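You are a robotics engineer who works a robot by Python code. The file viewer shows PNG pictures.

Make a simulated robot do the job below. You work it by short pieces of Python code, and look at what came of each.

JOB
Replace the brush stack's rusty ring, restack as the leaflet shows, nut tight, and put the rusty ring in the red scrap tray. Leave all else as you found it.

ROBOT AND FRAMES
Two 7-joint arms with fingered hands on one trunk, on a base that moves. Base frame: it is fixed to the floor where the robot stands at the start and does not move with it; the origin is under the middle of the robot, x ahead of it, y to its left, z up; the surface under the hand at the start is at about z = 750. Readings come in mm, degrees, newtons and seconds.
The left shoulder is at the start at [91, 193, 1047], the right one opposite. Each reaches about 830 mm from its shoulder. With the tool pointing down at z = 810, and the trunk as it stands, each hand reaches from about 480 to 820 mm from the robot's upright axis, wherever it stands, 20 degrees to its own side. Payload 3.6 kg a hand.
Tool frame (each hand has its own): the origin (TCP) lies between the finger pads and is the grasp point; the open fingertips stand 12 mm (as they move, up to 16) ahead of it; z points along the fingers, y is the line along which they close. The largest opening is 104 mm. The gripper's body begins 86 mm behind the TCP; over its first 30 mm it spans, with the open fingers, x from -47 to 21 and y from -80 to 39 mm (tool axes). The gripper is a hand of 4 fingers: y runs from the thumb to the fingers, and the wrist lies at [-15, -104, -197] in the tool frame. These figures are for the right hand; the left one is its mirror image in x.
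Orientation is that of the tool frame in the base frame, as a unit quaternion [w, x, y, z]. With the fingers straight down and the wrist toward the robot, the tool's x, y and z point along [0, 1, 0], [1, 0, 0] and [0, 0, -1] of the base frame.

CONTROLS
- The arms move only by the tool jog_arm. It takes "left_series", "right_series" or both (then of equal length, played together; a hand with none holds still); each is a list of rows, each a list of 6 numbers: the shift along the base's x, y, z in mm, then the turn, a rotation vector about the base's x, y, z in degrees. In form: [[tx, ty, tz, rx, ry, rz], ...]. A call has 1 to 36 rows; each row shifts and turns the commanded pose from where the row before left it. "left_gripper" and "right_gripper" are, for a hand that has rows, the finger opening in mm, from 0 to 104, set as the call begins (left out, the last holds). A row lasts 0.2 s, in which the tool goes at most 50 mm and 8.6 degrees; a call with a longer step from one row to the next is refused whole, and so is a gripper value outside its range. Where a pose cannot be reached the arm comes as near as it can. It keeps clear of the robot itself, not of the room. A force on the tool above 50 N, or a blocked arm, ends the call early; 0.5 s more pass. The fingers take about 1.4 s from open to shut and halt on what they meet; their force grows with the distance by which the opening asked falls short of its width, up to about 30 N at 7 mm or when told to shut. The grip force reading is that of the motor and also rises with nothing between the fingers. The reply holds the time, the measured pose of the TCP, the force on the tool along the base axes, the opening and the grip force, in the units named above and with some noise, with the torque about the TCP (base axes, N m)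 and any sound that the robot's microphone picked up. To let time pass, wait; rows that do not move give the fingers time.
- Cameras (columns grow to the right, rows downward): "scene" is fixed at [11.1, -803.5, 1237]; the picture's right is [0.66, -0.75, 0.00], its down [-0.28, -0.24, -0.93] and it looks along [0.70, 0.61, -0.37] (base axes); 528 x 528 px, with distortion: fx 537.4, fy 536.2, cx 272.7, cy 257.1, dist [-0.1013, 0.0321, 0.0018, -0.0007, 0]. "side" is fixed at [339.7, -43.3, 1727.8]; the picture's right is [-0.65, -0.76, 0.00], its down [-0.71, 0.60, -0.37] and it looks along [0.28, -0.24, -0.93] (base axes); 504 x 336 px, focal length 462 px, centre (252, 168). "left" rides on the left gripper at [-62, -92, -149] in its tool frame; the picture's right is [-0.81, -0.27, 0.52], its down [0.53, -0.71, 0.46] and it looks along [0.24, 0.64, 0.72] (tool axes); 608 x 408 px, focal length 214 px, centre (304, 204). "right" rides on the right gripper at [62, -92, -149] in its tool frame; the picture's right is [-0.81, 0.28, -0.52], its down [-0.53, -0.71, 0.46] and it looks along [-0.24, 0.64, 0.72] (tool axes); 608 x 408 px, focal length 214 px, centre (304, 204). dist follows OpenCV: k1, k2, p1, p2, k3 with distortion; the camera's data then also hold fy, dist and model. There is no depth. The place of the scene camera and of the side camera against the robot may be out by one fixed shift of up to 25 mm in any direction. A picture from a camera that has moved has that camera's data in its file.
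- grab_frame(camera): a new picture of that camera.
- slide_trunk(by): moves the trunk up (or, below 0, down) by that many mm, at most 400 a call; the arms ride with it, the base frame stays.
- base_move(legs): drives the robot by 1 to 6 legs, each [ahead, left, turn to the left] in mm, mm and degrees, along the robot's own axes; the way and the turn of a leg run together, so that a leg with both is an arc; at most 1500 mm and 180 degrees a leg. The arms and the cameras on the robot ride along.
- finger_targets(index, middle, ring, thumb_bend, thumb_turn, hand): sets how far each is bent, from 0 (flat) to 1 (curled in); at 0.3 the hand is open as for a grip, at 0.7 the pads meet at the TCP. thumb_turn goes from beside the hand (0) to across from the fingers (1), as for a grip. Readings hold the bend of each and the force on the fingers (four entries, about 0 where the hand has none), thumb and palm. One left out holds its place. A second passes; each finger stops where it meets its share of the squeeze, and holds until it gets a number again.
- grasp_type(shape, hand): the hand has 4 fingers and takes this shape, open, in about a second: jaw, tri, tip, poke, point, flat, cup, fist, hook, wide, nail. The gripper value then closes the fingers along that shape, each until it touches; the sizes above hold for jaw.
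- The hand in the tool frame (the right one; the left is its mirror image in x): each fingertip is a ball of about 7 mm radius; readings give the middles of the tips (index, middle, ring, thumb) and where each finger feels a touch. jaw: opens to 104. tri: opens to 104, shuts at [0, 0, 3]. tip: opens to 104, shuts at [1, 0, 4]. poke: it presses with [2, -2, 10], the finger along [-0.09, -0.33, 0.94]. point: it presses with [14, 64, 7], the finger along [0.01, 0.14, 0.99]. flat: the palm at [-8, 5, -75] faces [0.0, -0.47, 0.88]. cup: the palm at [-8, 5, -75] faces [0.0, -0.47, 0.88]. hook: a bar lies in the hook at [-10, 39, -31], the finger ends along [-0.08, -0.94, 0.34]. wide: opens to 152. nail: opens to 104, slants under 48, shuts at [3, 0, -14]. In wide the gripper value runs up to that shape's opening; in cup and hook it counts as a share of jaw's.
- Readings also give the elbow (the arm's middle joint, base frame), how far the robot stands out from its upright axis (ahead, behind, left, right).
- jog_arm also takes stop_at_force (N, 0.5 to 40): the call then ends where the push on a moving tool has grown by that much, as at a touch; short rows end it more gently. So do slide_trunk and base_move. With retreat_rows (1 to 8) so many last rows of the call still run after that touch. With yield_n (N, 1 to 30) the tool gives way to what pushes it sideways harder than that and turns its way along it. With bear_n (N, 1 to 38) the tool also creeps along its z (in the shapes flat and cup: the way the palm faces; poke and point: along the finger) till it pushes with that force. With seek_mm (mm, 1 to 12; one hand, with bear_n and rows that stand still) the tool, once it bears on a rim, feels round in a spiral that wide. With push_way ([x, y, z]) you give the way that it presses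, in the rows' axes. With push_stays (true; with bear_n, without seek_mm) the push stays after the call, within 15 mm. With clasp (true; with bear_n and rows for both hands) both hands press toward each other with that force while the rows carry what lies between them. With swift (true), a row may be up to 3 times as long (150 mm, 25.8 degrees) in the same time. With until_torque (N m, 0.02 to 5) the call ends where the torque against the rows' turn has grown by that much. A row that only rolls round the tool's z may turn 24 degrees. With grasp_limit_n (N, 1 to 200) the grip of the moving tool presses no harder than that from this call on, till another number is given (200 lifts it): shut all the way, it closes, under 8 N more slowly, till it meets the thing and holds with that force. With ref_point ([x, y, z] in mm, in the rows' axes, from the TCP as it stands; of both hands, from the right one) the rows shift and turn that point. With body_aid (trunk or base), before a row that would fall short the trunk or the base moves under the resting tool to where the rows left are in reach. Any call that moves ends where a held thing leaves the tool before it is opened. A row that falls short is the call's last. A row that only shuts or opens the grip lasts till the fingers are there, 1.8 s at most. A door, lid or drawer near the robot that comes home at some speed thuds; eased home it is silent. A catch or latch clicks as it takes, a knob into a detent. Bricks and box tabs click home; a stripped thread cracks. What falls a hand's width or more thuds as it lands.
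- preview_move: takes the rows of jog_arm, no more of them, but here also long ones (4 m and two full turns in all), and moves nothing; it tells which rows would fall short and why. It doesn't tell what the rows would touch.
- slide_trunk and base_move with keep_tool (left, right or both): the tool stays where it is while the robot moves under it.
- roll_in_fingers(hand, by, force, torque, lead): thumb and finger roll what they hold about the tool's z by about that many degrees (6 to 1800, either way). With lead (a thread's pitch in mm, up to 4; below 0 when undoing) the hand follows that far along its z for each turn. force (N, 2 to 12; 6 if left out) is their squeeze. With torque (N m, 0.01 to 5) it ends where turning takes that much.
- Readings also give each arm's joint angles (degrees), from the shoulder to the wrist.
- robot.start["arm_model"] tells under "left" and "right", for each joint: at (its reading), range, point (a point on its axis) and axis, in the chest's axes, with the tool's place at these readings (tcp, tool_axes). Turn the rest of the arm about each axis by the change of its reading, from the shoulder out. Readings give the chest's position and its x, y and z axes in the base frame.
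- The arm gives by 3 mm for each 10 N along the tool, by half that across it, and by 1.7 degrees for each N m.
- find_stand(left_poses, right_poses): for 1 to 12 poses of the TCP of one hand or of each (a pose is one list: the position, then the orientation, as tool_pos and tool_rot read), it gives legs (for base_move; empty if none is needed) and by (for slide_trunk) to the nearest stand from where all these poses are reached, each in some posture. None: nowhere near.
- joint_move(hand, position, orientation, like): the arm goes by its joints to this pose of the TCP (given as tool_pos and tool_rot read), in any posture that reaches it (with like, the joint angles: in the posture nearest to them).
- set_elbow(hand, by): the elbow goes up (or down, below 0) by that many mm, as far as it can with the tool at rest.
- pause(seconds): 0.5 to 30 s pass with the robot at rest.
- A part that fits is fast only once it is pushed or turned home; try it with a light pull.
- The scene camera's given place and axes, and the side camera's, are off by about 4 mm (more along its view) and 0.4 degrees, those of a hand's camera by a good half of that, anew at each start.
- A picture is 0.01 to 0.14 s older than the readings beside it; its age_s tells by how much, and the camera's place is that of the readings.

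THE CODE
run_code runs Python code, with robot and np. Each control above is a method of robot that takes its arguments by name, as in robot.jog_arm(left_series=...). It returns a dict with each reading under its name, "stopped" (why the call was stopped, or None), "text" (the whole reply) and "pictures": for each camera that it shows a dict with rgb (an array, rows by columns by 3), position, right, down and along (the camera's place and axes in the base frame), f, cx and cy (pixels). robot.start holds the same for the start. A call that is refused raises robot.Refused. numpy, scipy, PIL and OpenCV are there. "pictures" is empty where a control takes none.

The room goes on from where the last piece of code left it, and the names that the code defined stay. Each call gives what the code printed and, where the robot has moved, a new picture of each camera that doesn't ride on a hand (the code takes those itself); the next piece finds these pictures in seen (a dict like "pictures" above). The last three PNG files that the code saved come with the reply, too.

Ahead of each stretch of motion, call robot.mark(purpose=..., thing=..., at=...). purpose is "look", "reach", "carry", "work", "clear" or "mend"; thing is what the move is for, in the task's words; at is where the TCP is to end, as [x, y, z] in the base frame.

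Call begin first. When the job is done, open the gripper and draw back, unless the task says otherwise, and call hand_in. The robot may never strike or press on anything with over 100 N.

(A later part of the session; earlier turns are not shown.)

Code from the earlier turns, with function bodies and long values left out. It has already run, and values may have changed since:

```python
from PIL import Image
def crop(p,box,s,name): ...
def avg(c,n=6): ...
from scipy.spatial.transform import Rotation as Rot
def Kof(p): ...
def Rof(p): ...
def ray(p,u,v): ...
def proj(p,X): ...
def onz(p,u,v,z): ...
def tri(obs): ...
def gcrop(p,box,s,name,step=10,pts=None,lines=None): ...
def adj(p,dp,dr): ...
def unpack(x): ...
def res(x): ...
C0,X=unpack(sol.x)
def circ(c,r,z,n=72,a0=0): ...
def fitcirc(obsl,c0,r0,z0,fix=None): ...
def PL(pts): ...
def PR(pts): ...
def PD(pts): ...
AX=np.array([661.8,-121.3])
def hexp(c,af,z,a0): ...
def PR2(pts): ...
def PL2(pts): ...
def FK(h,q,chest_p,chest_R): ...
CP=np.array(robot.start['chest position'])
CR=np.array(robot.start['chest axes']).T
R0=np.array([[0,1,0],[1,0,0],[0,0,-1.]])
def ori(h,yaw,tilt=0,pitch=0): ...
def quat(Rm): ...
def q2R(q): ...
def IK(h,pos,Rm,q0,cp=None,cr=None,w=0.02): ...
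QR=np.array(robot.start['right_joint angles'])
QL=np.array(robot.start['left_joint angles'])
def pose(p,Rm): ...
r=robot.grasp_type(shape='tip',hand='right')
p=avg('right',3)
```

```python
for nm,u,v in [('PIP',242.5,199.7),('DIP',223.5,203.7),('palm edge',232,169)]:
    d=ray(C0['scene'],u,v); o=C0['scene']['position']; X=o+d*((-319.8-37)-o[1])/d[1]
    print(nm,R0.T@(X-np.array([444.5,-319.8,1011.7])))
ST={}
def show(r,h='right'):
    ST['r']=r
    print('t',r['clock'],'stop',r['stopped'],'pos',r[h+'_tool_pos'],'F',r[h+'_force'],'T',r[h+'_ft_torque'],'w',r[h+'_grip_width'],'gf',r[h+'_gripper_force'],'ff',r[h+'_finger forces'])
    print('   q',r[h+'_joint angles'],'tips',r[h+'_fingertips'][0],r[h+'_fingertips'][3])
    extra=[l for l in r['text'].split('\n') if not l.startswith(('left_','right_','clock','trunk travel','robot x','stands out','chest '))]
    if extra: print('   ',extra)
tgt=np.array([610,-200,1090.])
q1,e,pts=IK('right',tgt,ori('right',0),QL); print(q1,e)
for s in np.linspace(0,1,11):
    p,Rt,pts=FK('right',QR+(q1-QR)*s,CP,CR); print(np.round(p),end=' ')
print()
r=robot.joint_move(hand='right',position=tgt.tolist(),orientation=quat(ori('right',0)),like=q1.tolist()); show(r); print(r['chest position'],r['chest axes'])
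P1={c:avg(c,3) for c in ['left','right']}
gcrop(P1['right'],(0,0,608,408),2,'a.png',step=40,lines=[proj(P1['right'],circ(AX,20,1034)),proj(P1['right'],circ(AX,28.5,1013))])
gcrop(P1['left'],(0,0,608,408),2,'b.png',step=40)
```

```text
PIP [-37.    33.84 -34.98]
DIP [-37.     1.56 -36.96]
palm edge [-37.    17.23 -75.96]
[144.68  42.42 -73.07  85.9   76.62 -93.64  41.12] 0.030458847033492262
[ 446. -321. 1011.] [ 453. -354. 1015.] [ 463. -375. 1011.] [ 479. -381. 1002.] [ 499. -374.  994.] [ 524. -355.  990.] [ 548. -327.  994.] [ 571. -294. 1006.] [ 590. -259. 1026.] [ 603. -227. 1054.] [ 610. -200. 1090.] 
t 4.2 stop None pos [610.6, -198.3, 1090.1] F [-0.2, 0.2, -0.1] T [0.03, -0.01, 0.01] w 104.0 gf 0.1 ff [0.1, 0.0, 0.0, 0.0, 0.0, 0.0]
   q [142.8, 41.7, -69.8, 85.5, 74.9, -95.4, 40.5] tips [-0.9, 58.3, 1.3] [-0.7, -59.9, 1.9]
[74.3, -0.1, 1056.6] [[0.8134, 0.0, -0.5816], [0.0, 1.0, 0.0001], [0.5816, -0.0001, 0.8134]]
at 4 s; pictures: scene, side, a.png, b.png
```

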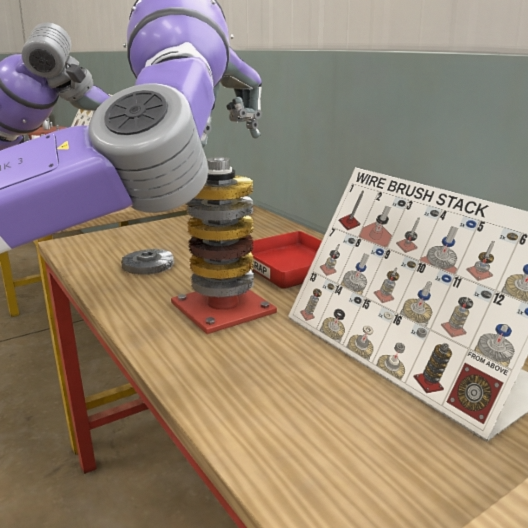

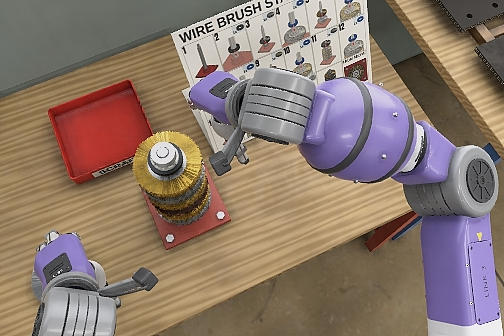

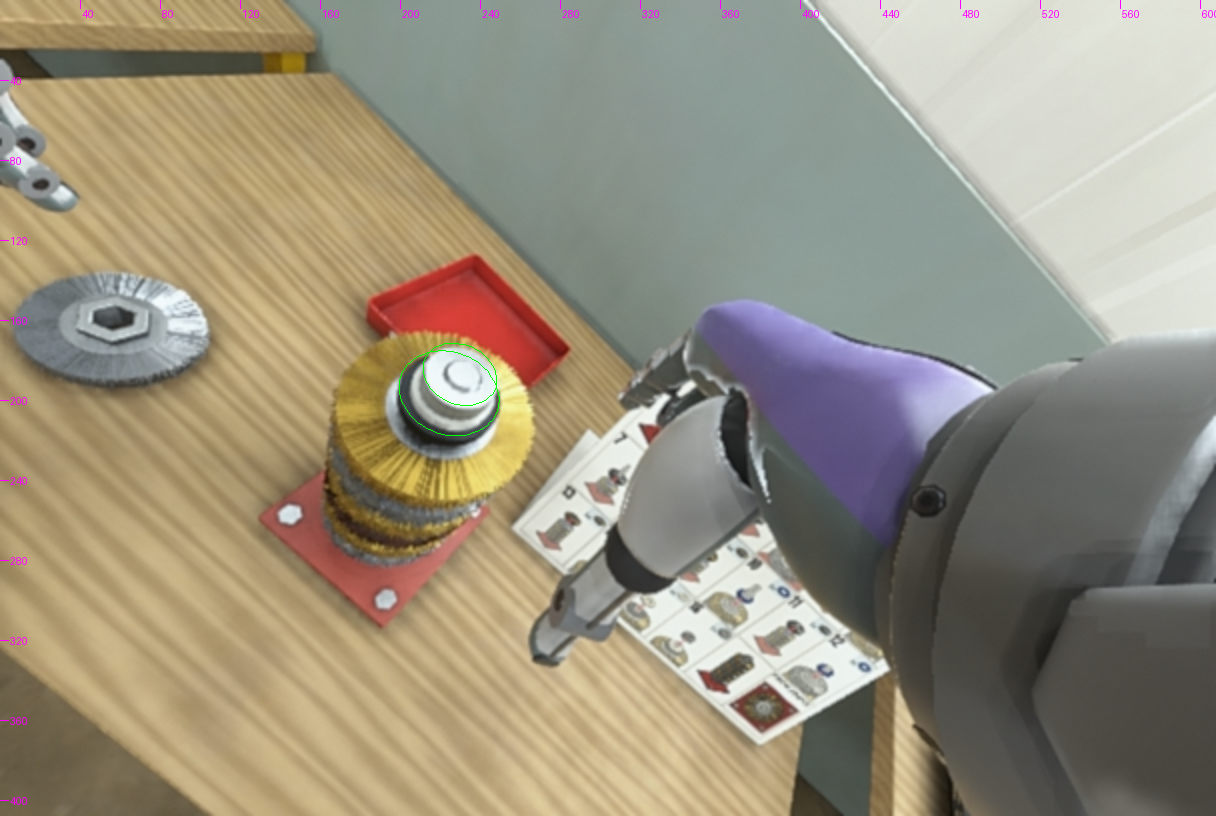

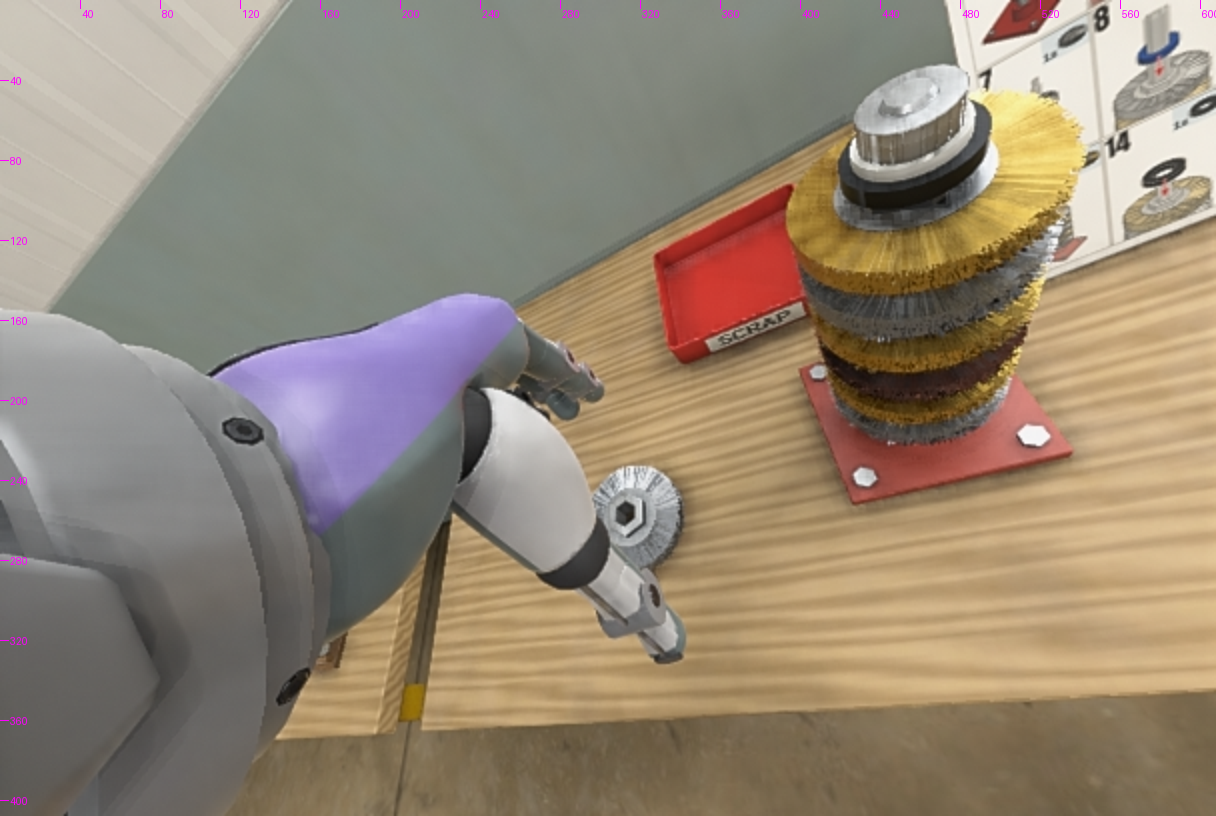

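```python
def state():
    return ST['r']
def cur(h):
    r=ST['r']; return np.array(r[h+'_tool_pos'],float),q2R(r[h+'_tool_rot'])
def path_rows(h,wps,v=32.,w=6.5,blend=25.,acc=14.,vend=None,start=None):
    """wps: list of (pos,R or None[,speed cap mm/row on the leg]); corner-blended, eased rows"""
    p0,Rc=cur(h) if start is None else start
    Ps=[p0];Rs=[Rot.from_matrix(Rc)];caps=[]
    for wp in wps:
        Ps.append(np.array(wp[0],float)); Rs.append(Rs[-1] if wp[1] is None else Rot.from_matrix(wp[1])); caps.append(wp[2] if len(wp)>2 else v)
    pts=[];rv=[];cp=[]
    for i in range(len(wps)):
        dR=(Rs[i+1]*Rs[i].inv()).as_rotvec(); Ls=max(np.linalg.norm(Ps[i+1]-Ps[i]),np.degrees(np.linalg.norm(dR))*v/w,0.5)
        n=max(2,int(np.ceil(Ls/0.5)))
        for k in range(n):
            s=k/n; pts.append(Ps[i]+(Ps[i+1]-Ps[i])*s); rv.append((Rot.from_rotvec(dR*s)*Rs[i]*Rs[0].inv()).as_rotvec()); cp.append(caps[i])
    pts.append(Ps[-1]);rv.append((Rs[-1]*Rs[0].inv()).as_rotvec());cp.append(caps[-1])
    A=np.c_[np.array(pts),np.array(rv)];cp=np.array(cp,float);N=len(A)
    hw=int(blend/0.5); cs=np.vstack([np.zeros(6),np.cumsum(A,0)]); B=A.copy()
    for i in range(N):
        k=min(hw,i,N-1-i); B[i]=(cs[i+k+1]-cs[i-k])/(2*k+1)
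    ds=np.maximum(np.linalg.norm(np.diff(B[:,:3],axis=0),axis=1),np.degrees(np.linalg.norm(np.diff(B[:,3:],axis=0),axis=1))*v/w)+1e-9
    vel=cp.copy(); vel[0]=min(vel[0],5); vel[-1]=min(vel[-1],3 if vend is None else vend)
    for i in range(1,N): vel[i]=min(vel[i],np.sqrt(vel[i-1]**2+2*acc*ds[i-1]))
    for i in range(N-2,-1,-1): vel[i]=min(vel[i],np.sqrt(vel[i+1]**2+2*acc*ds[i]))
    T=np.r_[0,np.cumsum(2*ds/(vel[1:]+vel[:-1]))]; n=max(1,int(np.ceil(T[-1])))
    ts=np.linspace(0,T[-1],n+1); Q=np.array([np.interp(ts,T,B[:,j]) for j in range(6)]).T
    rows=[]
    for a,b in zip(Q[:-1],Q[1:]):
        rows.append([float(x) for x in np.r_[b[:3]-a[:3],np.degrees((Rot.from_rotvec(b[3:])*Rot.from_rotvec(a[3:]).inv()).as_rotvec())]])
    return rows
def go(h,wps,grip=None,pv=False,kw={},hold=0,**k):
    rows=path_rows(h,wps,**k)+[[0.]*6]*hold
    assert len(rows)<=36,len(rows)
    if pv:
        t=robot.preview_move(**{h+'_series':rows})['text']; print(len(rows),'rows;',t.split('\n')[0])
        if 'every row is in reach' not in t: raise RuntimeError(t)
    a={h+'_series':rows}; 
    if grip is not None: a[h+'_gripper']=grip
    r=robot.jog_arm(**a,**kw); show(r,h); return r
def still(h,n=1,grip=None,**kw):
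    a={h+'_series':[[0.]*6]*n}
    if grip is not None: a[h+'_gripper']=grip
    r=robot.jog_arm(**a,**kw); show(r,h); return r
def sheet(ims,name):
    W=Image.new('RGB',(sum(i.width for i in ims),max(i.height for i in ims)));x=0
    for i in ims: W.paste(i,(x,0));x+=i.width
    W.save(name)
def around(p,X,half,s,lines=None,pts=None,step=10):
    u,v=proj(p,X)[0]; box=(int(u-half),int(v-half),int(u+half),int(v+half))
    return gcrop(p,box,s,None,step=step,lines=None if lines is None else [proj(p,l) for l in lines],pts=None if pts is None else proj(p,pts))
ls=[circ(AX,19.7,1033),circ(AX,28.5,1013),circ(AX,8.5,1035.5)]
sheet([around(P1['right'],np.r_[AX,1020],40,9,ls),around(P1['left'],np.r_[AX,1020],45,8,ls)],'a.png')
print(np.round(path_rows('right',[(np.r_[AX,1065],ori('right',0)),(np.r_[AX,1031],None,12)],blend=12),1))
```

```text
[[  5.4   8.1  -2.6   0.    0.    0. ]
 [ 11.3  17.   -5.6   0.    0.   -0. ]
 [ 15.2  22.8  -7.4   0.    0.   -0. ]
 [ 12.9  19.4  -6.3   0.    0.    0. ]
 [  5.7   8.5  -8.1   0.    0.    0. ]
 [  0.8   1.1 -10.5   0.    0.    0. ]
 [ -0.   -0.  -10.7   0.    0.   -0. ]
 [  0.    0.   -7.8   0.    0.   -0. ]]
at 4 s; pictures: a.png
```

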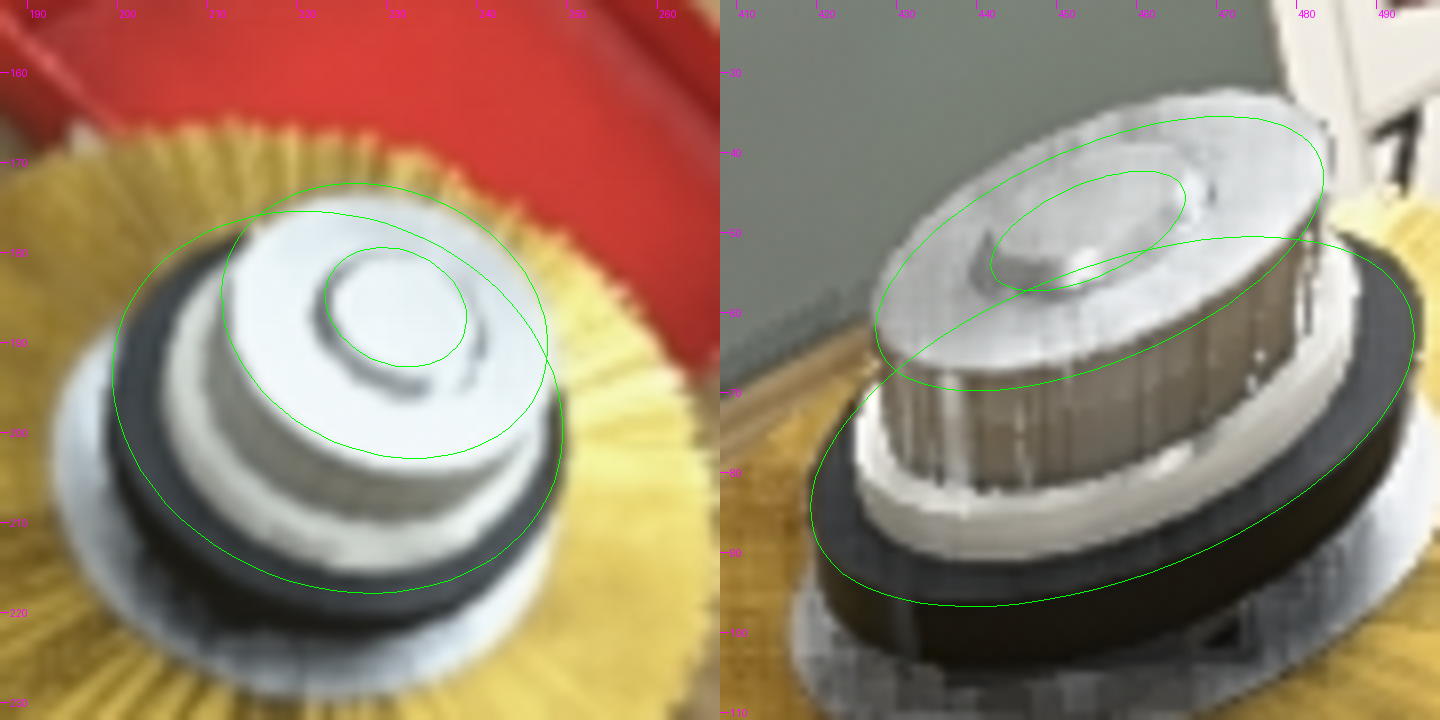

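```python
AX=np.array([661.3,-121.9])
r=go('right',[(np.r_[AX,1068],ori('right',0)),(np.r_[AX,1032],None,12)],grip=58,blend=12,pv=True)
print(r['right_tool_rot'])
P={c:avg(c,3) for c in ['left','right']}
ls=[circ(AX,19.7,1035),circ(AX,28.5,1013)]
def tipsW(h,r=None):
    r=r or ST['r']; return np.array(r[h+'_tool_pos'])+np.array(r[h+'_fingertips'])@q2R(r[h+'_tool_rot']).T
print(tipsW('right'))
sheet([around(P['right'],np.r_[AX,1025],60,6,ls,tipsW('right')),around(P['left'],np.r_[AX,1020],70,5,ls,tipsW('right'))],'a.png')
```

```text
8 rows; every row is in reach
t 6.4 stop None pos [660.6, -123.9, 1032.3] F [-0.7, -1.1, -0.2] T [0.01, 0.02, -0.02] w 58.2 gf 0.0 ff [0.0, 0.0, 0.0, 0.1, 0.0, 0.0]
   q [136.1, 30.2, -73.3, 78.5, 67.6, -88.2, 45.4] tips [0.0, 35.5, 3.8] [0.1, -37.5, 3.1]
    ["right joints allow a turn about the tool's z of: [80.0, -80.0]"]
[0.0, 0.707, 0.707, 0.001]
[[ 696.11 -123.89 1028.55]
 [ 656.53 -133.57 1079.08]
 [ 653.82 -148.68 1088.06]
 [ 623.1  -123.8  1029.15]]
at 6 s; pictures: scene, side, a.png
```

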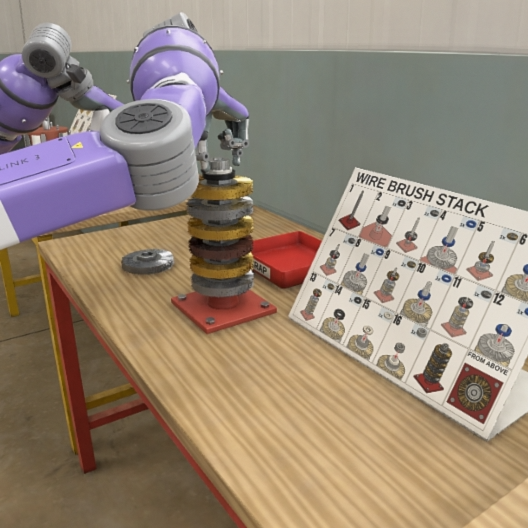

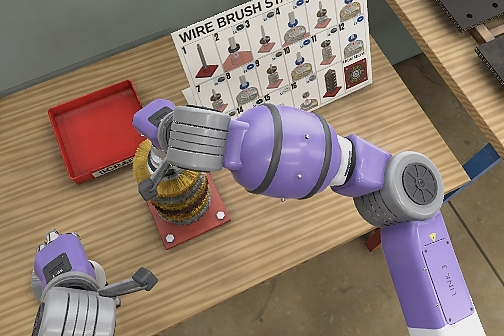

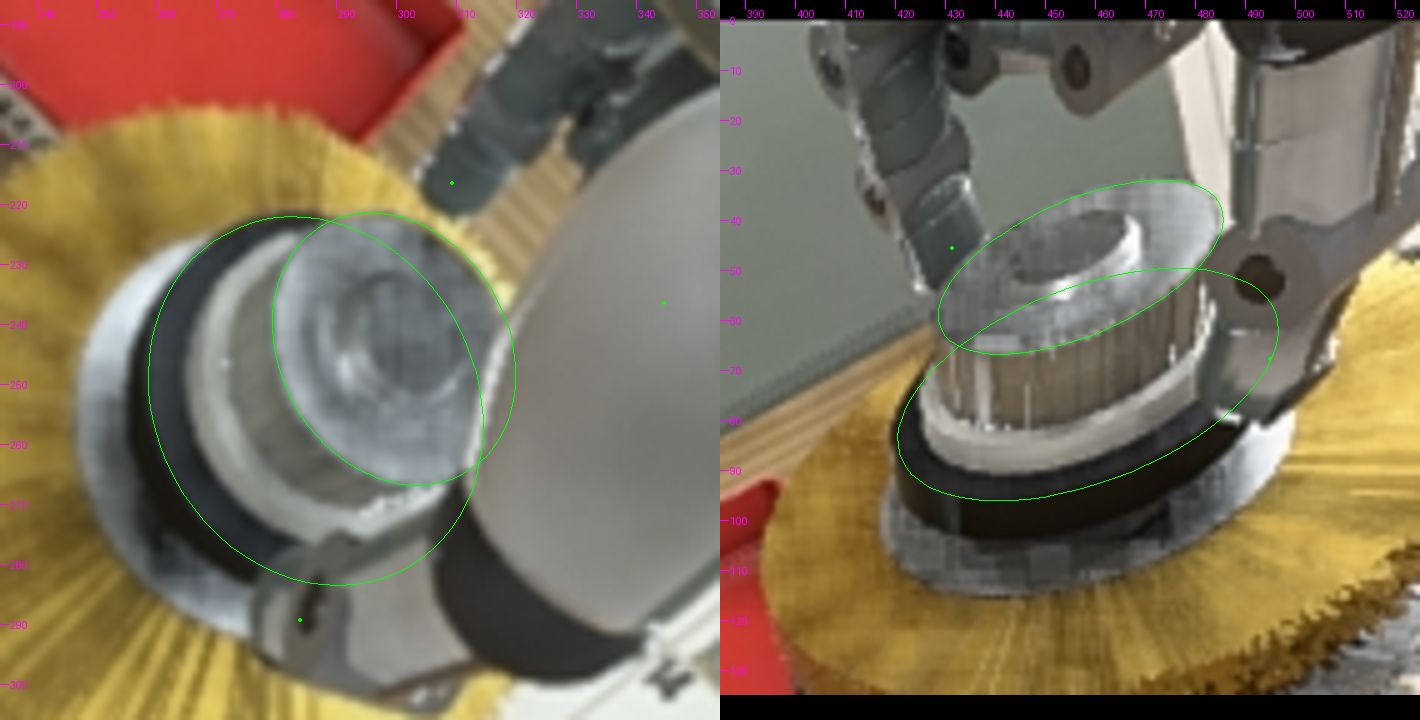

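```python
CMD={'right':[np.array([660.7,-123.6,1031.9]),ori('right',0)],'left':[np.array(robot.start['left_tool_pos'],float),ori('left',0)]}
def cur(h): return CMD[h][0].copy(),CMD[h][1].copy()
def meas(h,r=None):
    r=r or ST['r']; return np.array(r[h+'_tool_pos'],float),q2R(r[h+'_tool_rot'])
def sync(h): CMD[h]=list(meas(h))
def rows_do(h,rows,grip=None,**kw):
    a={h+'_series':[[float(x) for x in rw] for rw in rows]}
    if grip is not None: a[h+'_gripper']=grip
    r=robot.jog_arm(**a,**kw); show(r,h)
    p,Rm=cur(h)
    for rw in rows: p=p+np.array(rw[:3]); Rm=Rot.from_rotvec(np.radians(rw[3:])).as_matrix()@Rm
    CMD[h]=[p,Rm]
    if r['stopped'] or 'bear_n' in kw or 'yield_n' in kw: sync(h)
    pm,Rmm=meas(h); print('   meas-cmd',pm-CMD[h][0],np.degrees(Rot.from_matrix(Rmm@CMD[h][1].T).as_rotvec()))
    return r
def go(h,wps,grip=None,pv=False,kw={},hold=0,**k):
    rows=path_rows(h,wps,**k)+[[0.]*6]*hold
    assert len(rows)<=36,len(rows)
    if pv:
        t=robot.preview_move(**{h+'_series':rows})['text']; print(len(rows),'rows;',t.split('\n')[0])
        if 'every row is in reach' not in t: raise RuntimeError(t)
    return rows_do(h,rows,grip,**kw)
def still(h,n=1,grip=None,**kw): return rows_do(h,[[0.]*6]*n,grip,**kw)
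r=rows_do('right',[[1.4,1.9,-0.3,0,0,0]],grip=45)
robot.mark(purpose='work',thing='nut',at=[662.1,-121.7,1034])
r=robot.roll_in_fingers(hand='right',by=-360,force=10,lead=-2.5); show(r)
P={c:avg(c,3) for c in ['left','right']}
sheet([around(P['right'],np.r_[AX,1025],60,6,ls,tipsW('right')),around(P['left'],np.r_[AX,1020],70,5,ls,tipsW('right'))],'a.png')
```

```text
t 7.0 stop None pos [661.0, -123.2, 1032.1] F [-0.1, 0.0, 0.4] T [0.02, 0.0, 0.02] w 48.3 gf 0.0 ff [0.0, 0.0, 0.0, 0.0, 0.0, 0.0]
   q [136.2, 29.8, -73.3, 78.0, 67.5, -88.1, 45.2] tips [0.2, 30.4, 4.8] [0.2, -32.1, 3.4]
    ["right joints allow a turn about the tool's z of: [80.0, -80.0]"]
   meas-cmd [-1.1 -1.5  0.5] [ 0.08 -0.08  0.  ]
t 33.1 stop the grip shut on nothing pos [677.1, -108.4, 1037.5] F [1.6, 0.8, 0.8] T [0.0, 0.0, 0.04] w 0.2 gf 21.8 ff [0.0, 0.0, 0.0, 0.0, 0.0, 0.0]
   q [138.4, 4.6, -73.5, 46.4, 47.1, -113.8, 85.2] tips [1.6, 4.3, 3.9] [4.1, 0.6, 2.3]
    ['fingers rolled: -61.0', 'strokes: 2', 'stopped: the grip shut on nothing']
at 33 s; pictures: scene, side, a.png
```

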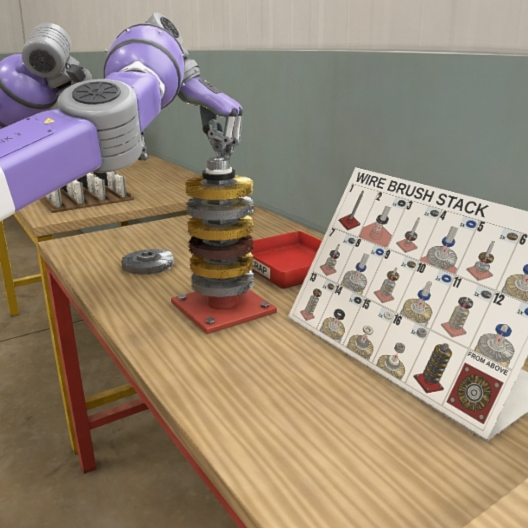

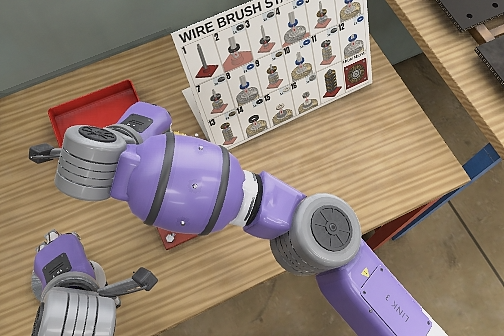

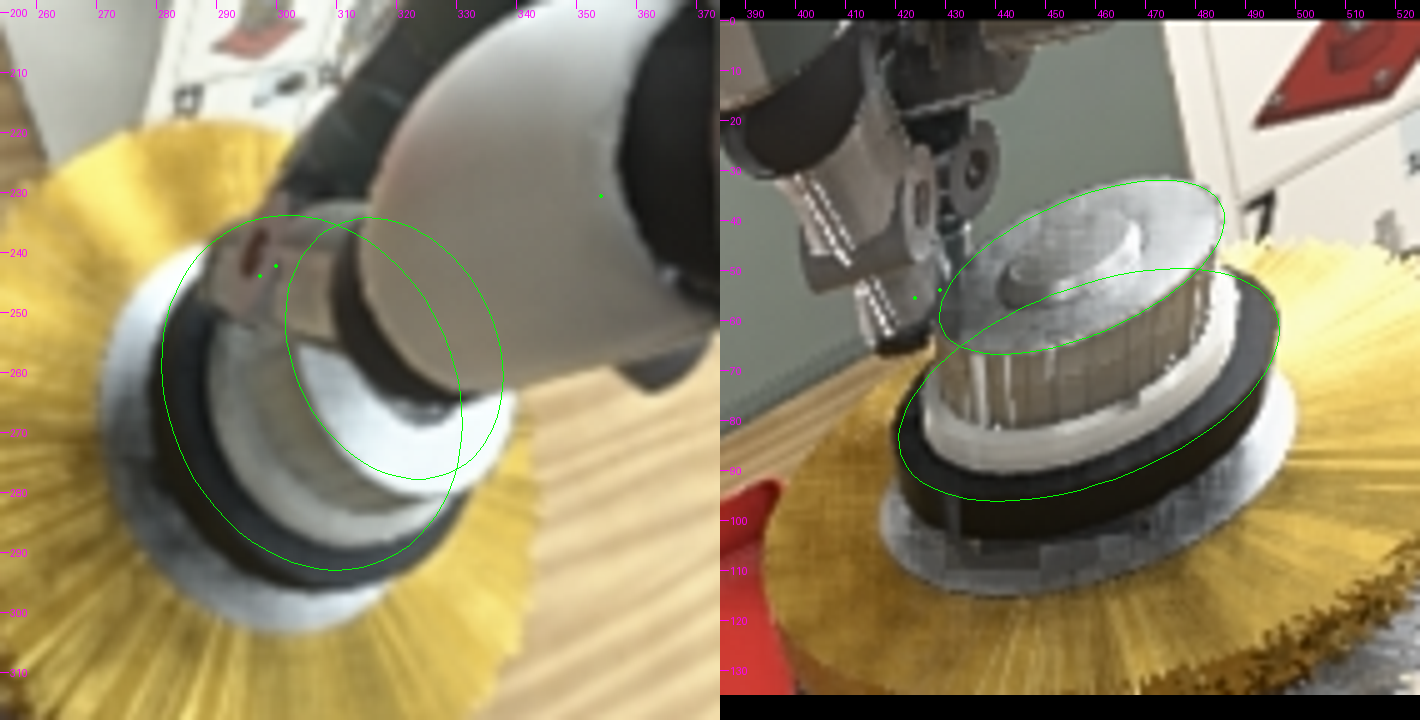

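```python
print(r['text'])
def ypr(h,r=None):
    Rm=meas(h,r)[1]@R0.T; return Rot.from_matrix(Rm).as_euler('ZYX',degrees=True)
print(ypr('right'))
PLa=avg('left',6)
sheet([around(P1['left'],np.r_[AX,1020],45,8),around(PLa,np.r_[AX,1020],45,8)],'a.png')
gcrop(PLa,(0,0,608,408),2,'b.png',step=40)
gcrop(avg('scene',3),(160,60,290,200),7,'c.png')
```

```text
clock: 33.1
left_tool_pos: [577.7, 70.4, 1024.4]
left_tool_rot: [0.001, 0.707, 0.707, 0.0]
left_force: [0.3, 0.0, 0.2]
left_mean force: [-0.08, 0.11, 0.04]
left_ft_torque: [0.03, -0.01, -0.01]
left_grip_width: 103.6
left_gripper_force: 0.0
left_shape: jaw
left_bend: [0.3, 0.3, 0.3, 0.3, 0.97]
left_finger forces: [0.0, 0.1, 0.0, 0.1, 0.0, 0.0]
left_fingertips: [[-5.9, 57.3, 3.3], [10.6, 58.8, 4.1], [28.6, 60.1, -0.4], [0.1, -58.5, 2.1]]
left_joint angles: [117.3, 20.8, -45.4, 99.4, 48.5, -114.9, 52.0]
left_elbow: [390.9, 282.2, 1028.5]
right_tool_pos: [677.1, -108.4, 1037.5]
right_tool_rot: [0.002, 0.961, 0.275, 0.002]
right_force: [1.6, 0.8, 0.8]
right_mean force: [4.8, 0.2, 0.41]
right_ft_torque: [0.0, 0.0, 0.04]
right_grip_width: 0.2
right_gripper_force: 21.8
right_shape: tip
right_bend: [0.7, 0.98, 1.0, 0.7, 1.0]
right_finger forces: [0.0, 0.0, 0.0, 0.0, 0.0, 0.0]
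right_fingertips: [[1.6, 4.3, 3.9], [-9.1, -2.9, -55.0], [-24.9, -7.2, -63.7], [4.1, 0.6, 2.3]]
right_joint angles: [138.4, 4.6, -73.5, 46.4, 47.1, -113.8, 85.2]
right_elbow: [397.3, -187.5, 1128.8]
trunk travel left (down, up): [-279.0, 258.0]
robot x, y, heading: [-3.1, 3.5, 0.1]
stands out: [717.0, 288.0, 357.0, 265.0]
chest position: [73.6, -0.6, 1061.4]
chest axes: [[0.8159, -0.0001, -0.5782], [0.0, 1.0, -0.0002], [0.5782, 0.0001, 0.8159]]
fingers rolled: -61.0
strokes: 2
stopped: the grip shut on nothing
[-58.06  -0.28   0.16]
at 33 s; pictures: a.png, b.png, c.png
```

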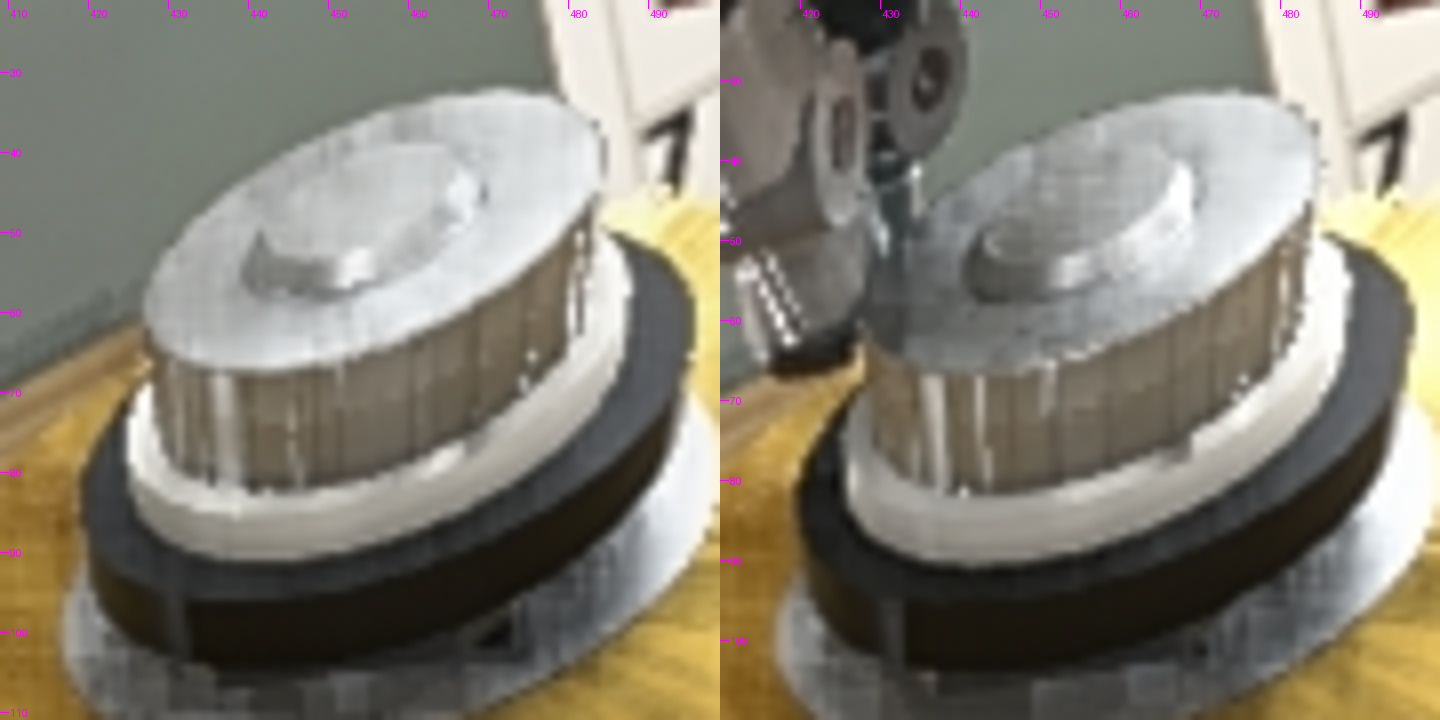

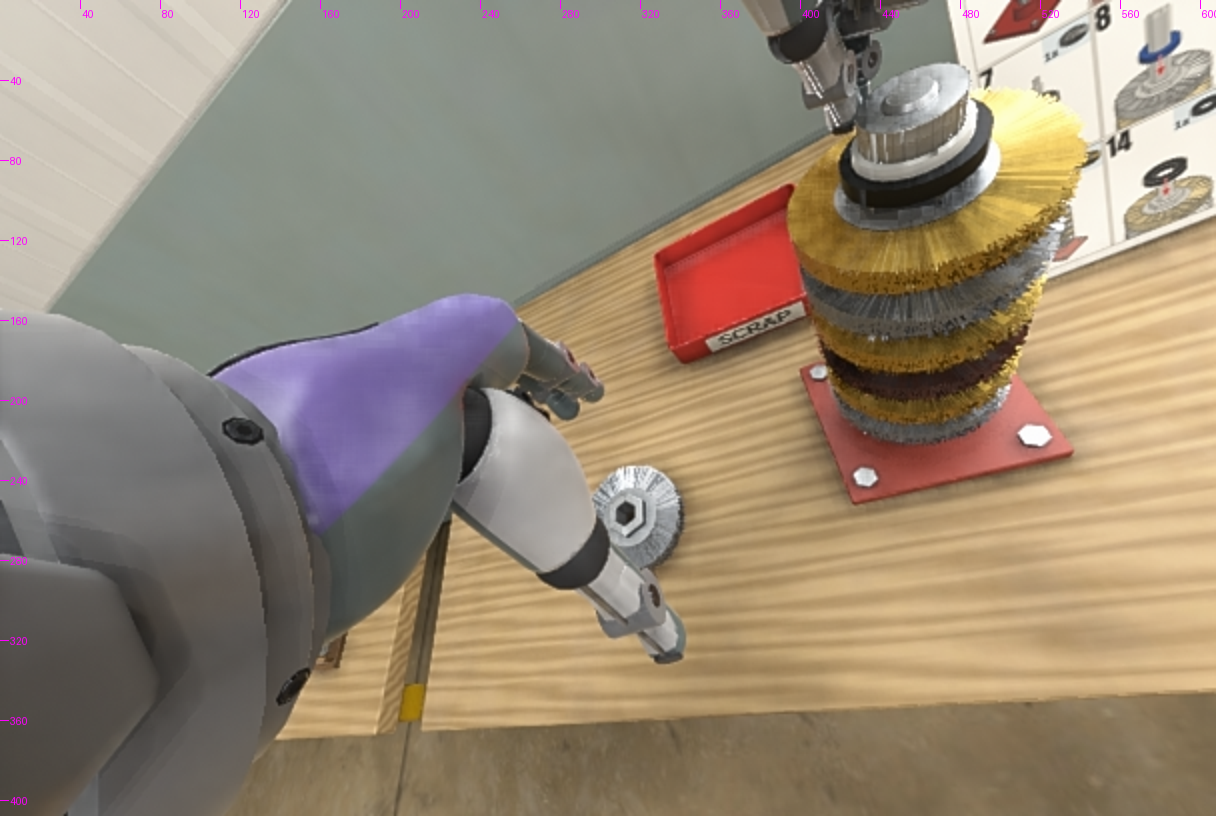

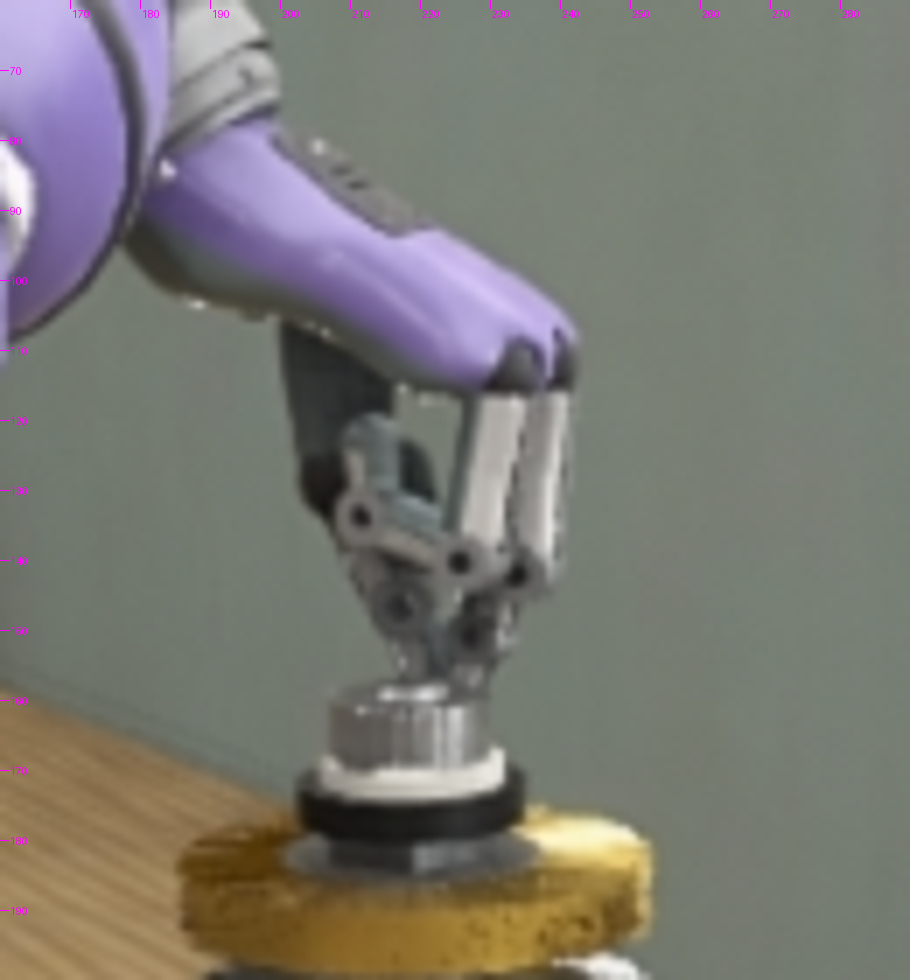

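```python
sync('right')
robot.mark(purpose='mend',thing='nut',at=[661.5,-121.7,1032])
r=go('right',[([679,-107,1053],None),(np.r_[AX,1058],ori('right',-58))],blend=5,v=15)
r=robot.grasp_type(shape='tri',hand='right'); show(r); print(r['right_fingertips'])
print(robot.preview_move(right_series=[[0,0,-26,0,0,0]]+[[0,0,0,0,0,10]]*14)['text'])
print(robot.preview_move(right_series=[[0,0,-26,0,0,0]]+[[0,0,0,0,0,-5]]*6)['text'])
```

```text
t 34.1 stop stopped in row 3 (right hand): the held thing left the tool; the commanded pose is now the measured one pos [679.0, -109.8, 1042.7] F [-0.5, 0.4, -0.4] T [0.04, 0.02, -0.01] w 0.2 gf 30.3 ff [0.0, 0.1, 0.0, 0.0, 0.0, 0.0]
   q [138.9, 4.0, -73.2, 45.0, 46.7, -113.7, 84.2] tips [2.8, -3.7, 0.8] [12.7, 9.2, -2.4]
    ["right joints allow a turn about the tool's z of: [10.0, -130.0]", 'stopped in row 3 (right hand): the held thing left the tool; the commanded pose is now the measured one']
   meas-cmd [0. 0. 0.] [0. 0. 0.]
t 35.0 stop None pos [678.5, -109.7, 1043.2] F [-0.4, 0.1, 0.5] T [0.0, 0.04, 0.01] w 97.8 gf 0.1 ff [0.0, 0.1, 0.1, 0.0, 0.0, 0.0]
   q [138.9, 4.1, -73.2, 45.1, 46.7, -113.8, 84.3] tips [7.3, 50.2, 6.1] [1.2, -54.9, 3.1]
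[[7.3, 50.2, 6.1], [-8.4, 55.5, 4.1], [-25.6, -6.6, -56.1], [1.2, -54.9, 3.1]]
right hand would fall short: row 15 (row 15: the arm is stretched; short by 1.0 mm and 3.0 degrees; no clear posture reaches the last pose from here; it does with the base 100.0 mm ahead and 0.0 to the left; it does with the tool turned by [-2.0, -15.0, 0.0] degrees about the base axes; with body_aid the robot looks for a place from which the rows are in reach)
right fingertips at the last pose, as now bent (base frame): [[678.0, -55.0, 1013.0], [695.0, -53.0, 1013.0], [702.0, -120.0, 1073.0], [670.0, -166.0, 1015.0]]
right hand would fall short: row 6, 7 (row 6: the arm is stretched; short by 1.0 mm and 5.0 degrees; no clear posture reaches the last pose from here; it does with the base 100.0 mm ahead and 0.0 to the left; it does with the tool turned by [22.0, -21.0, 0.0] degrees about the base axes; with body_aid the robot looks for a place from which the rows are in reach)
right fingertips at the last pose, as now bent (base frame): [[688.0, -163.0, 1013.0], [671.0, -168.0, 1013.0], [653.0, -103.0, 1073.0], [676.0, -52.0, 1015.0]]
at 35 s; pictures: scene, side
```

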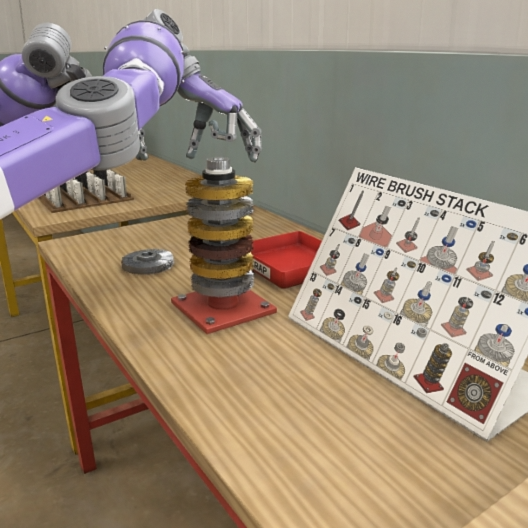

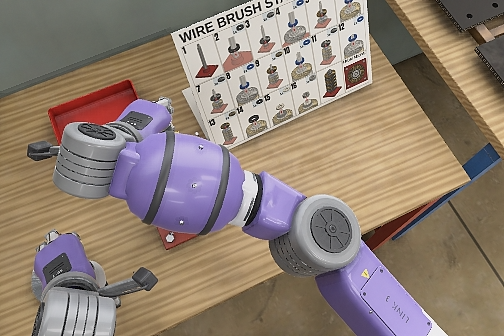

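```python
sync('right')
robot.mark(purpose='reach',thing='nut',at=[661.5,-121.7,1033])
r=go('right',[(np.r_[661.5,-121.7,1040],ori('right',-58)),(np.r_[661.5,-121.7,1033],None,8)],grip=60,blend=5,v=15,hold=2)
assert not r['stopped']
print(r['right_fingertips'])
r=still('right',1,grip=0); print(r['right_fingertips'],r.get('right_mean force'))
P={c:avg(c,3) for c in ['left','right']}
sheet([around(P['right'],np.r_[AX,1025],60,6,None,tipsW('right')),around(P['left'],np.r_[AX,1020],70,5,None,tipsW('right'))],'a.png')
print(tipsW('right'))
```

```text
t 36.5 stop None pos [660.4, -122.1, 1033.5] F [-0.3, -0.4, 0.4] T [0.0, 0.01, 0.01] w 58.3 gf 0.0 ff [0.0, 0.0, 0.0, 0.0, 0.0, 0.0]
   q [141.3, 11.3, -81.4, 57.1, 58.1, -114.1, 91.7] tips [8.5, 36.3, 3.8] [-1.1, -34.9, 2.8]
    ["right joints allow a turn about the tool's z of: [20.0, -140.0]"]
   meas-cmd [-1.1 -0.4  0.5] [ 0.19  0.17 -0.06]
[[8.5, 36.3, 3.8], [-8.9, 35.9, 4.2], [-25.6, -6.6, -56.1], [-1.1, -34.9, 2.8]]
t 38.4 stop None pos [661.0, -121.6, 1034.1] F [-0.1, 2.2, 2.4] T [-0.13, -0.05, 0.01] w 24.5 gf 29.9 ff [13.8, 12.8, 0.0, 0.0, 26.8, 0.0]
   q [141.4, 11.2, -81.4, 57.1, 58.0, -114.1, 91.6] tips [8.1, 18.3, 4.5] [-2.3, -22.2, 2.3]
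    ["right joints allow a turn about the tool's z of: [20.0, -140.0]"]
   meas-cmd [-0.5  0.1  1.1] [ 0.    0.   -0.09]
[[8.1, 18.3, 4.5], [-9.3, 20.2, 2.5], [-24.9, -6.9, -61.3], [-2.3, -22.2, 2.3]] [0.05, 0.05, 1.09]
[[ 677.55 -132.85 1029.6 ]
 [ 663.78 -143.66 1031.6 ]
 [ 636.22 -128.9  1095.4 ]
 [ 647.31 -103.97 1031.8 ]]
at 38 s; pictures: scene, side, a.png
```

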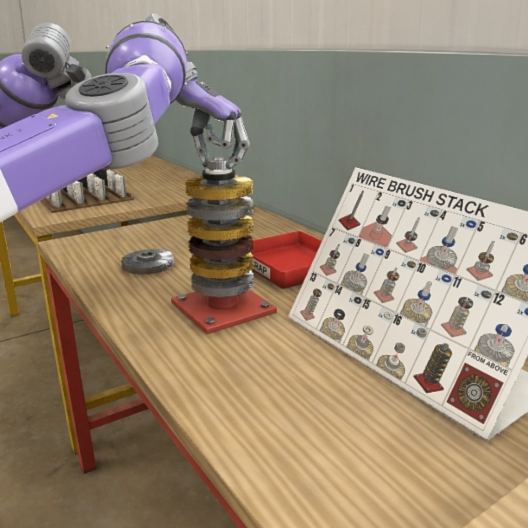

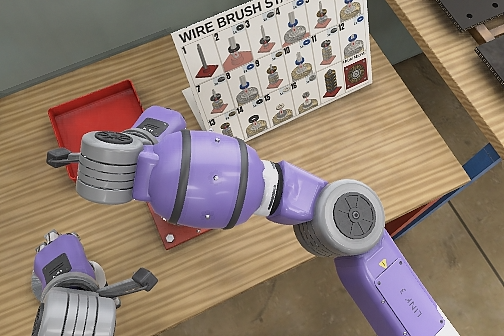

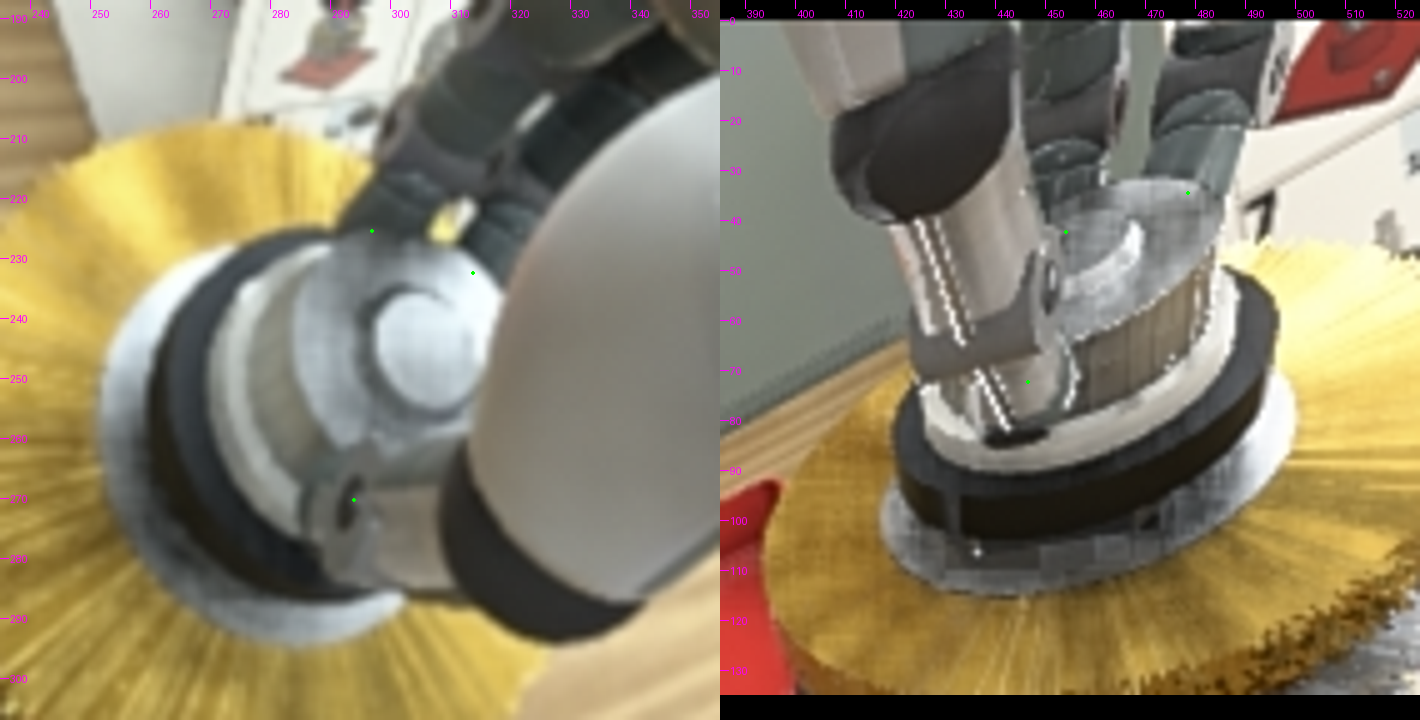

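```python
robot.mark(purpose='work',thing='nut',at=[661.5,-121.7,1034])
r=rows_do('right',[[0,0,0,0,0,3]]*2+[[0,0,0,0,0,4]]*5,until_torque=1.5); print(r['right_fingertips'],ypr('right'))
P={c:avg(c,3) for c in ['left','right']}
sheet([around(P['right'],np.r_[AX,1025],60,6,None,tipsW('right')),around(P['left'],np.r_[AX,1020],70,5,None,tipsW('right'))],'a.png')
```

```text
t 40.3 stop None pos [658.5, -123.4, 1035.4] F [-6.6, -3.5, 3.6] T [-0.21, -0.05, -0.08] w 17.7 gf 30.2 ff [15.2, 21.5, 0.0, 0.1, 31.1, 0.0]
   q [140.8, 21.5, -81.5, 72.4, 61.6, -102.0, 75.7] tips [10.5, 15.7, 4.2] [2.8, -23.1, 3.8]
    ["right joints allow a turn about the tool's z of: [50.0, -110.0]"]
   meas-cmd [-3.  -1.7  2.4] [-0.6  -0.33 -0.51]
[[10.5, 15.7, 4.2], [-9.7, 14.8, 3.5], [-25.4, -3.7, -65.9], [2.8, -23.1, 3.8]] [-32.51  -0.6   -0.33]
at 40 s; pictures: scene, side, a.png
```

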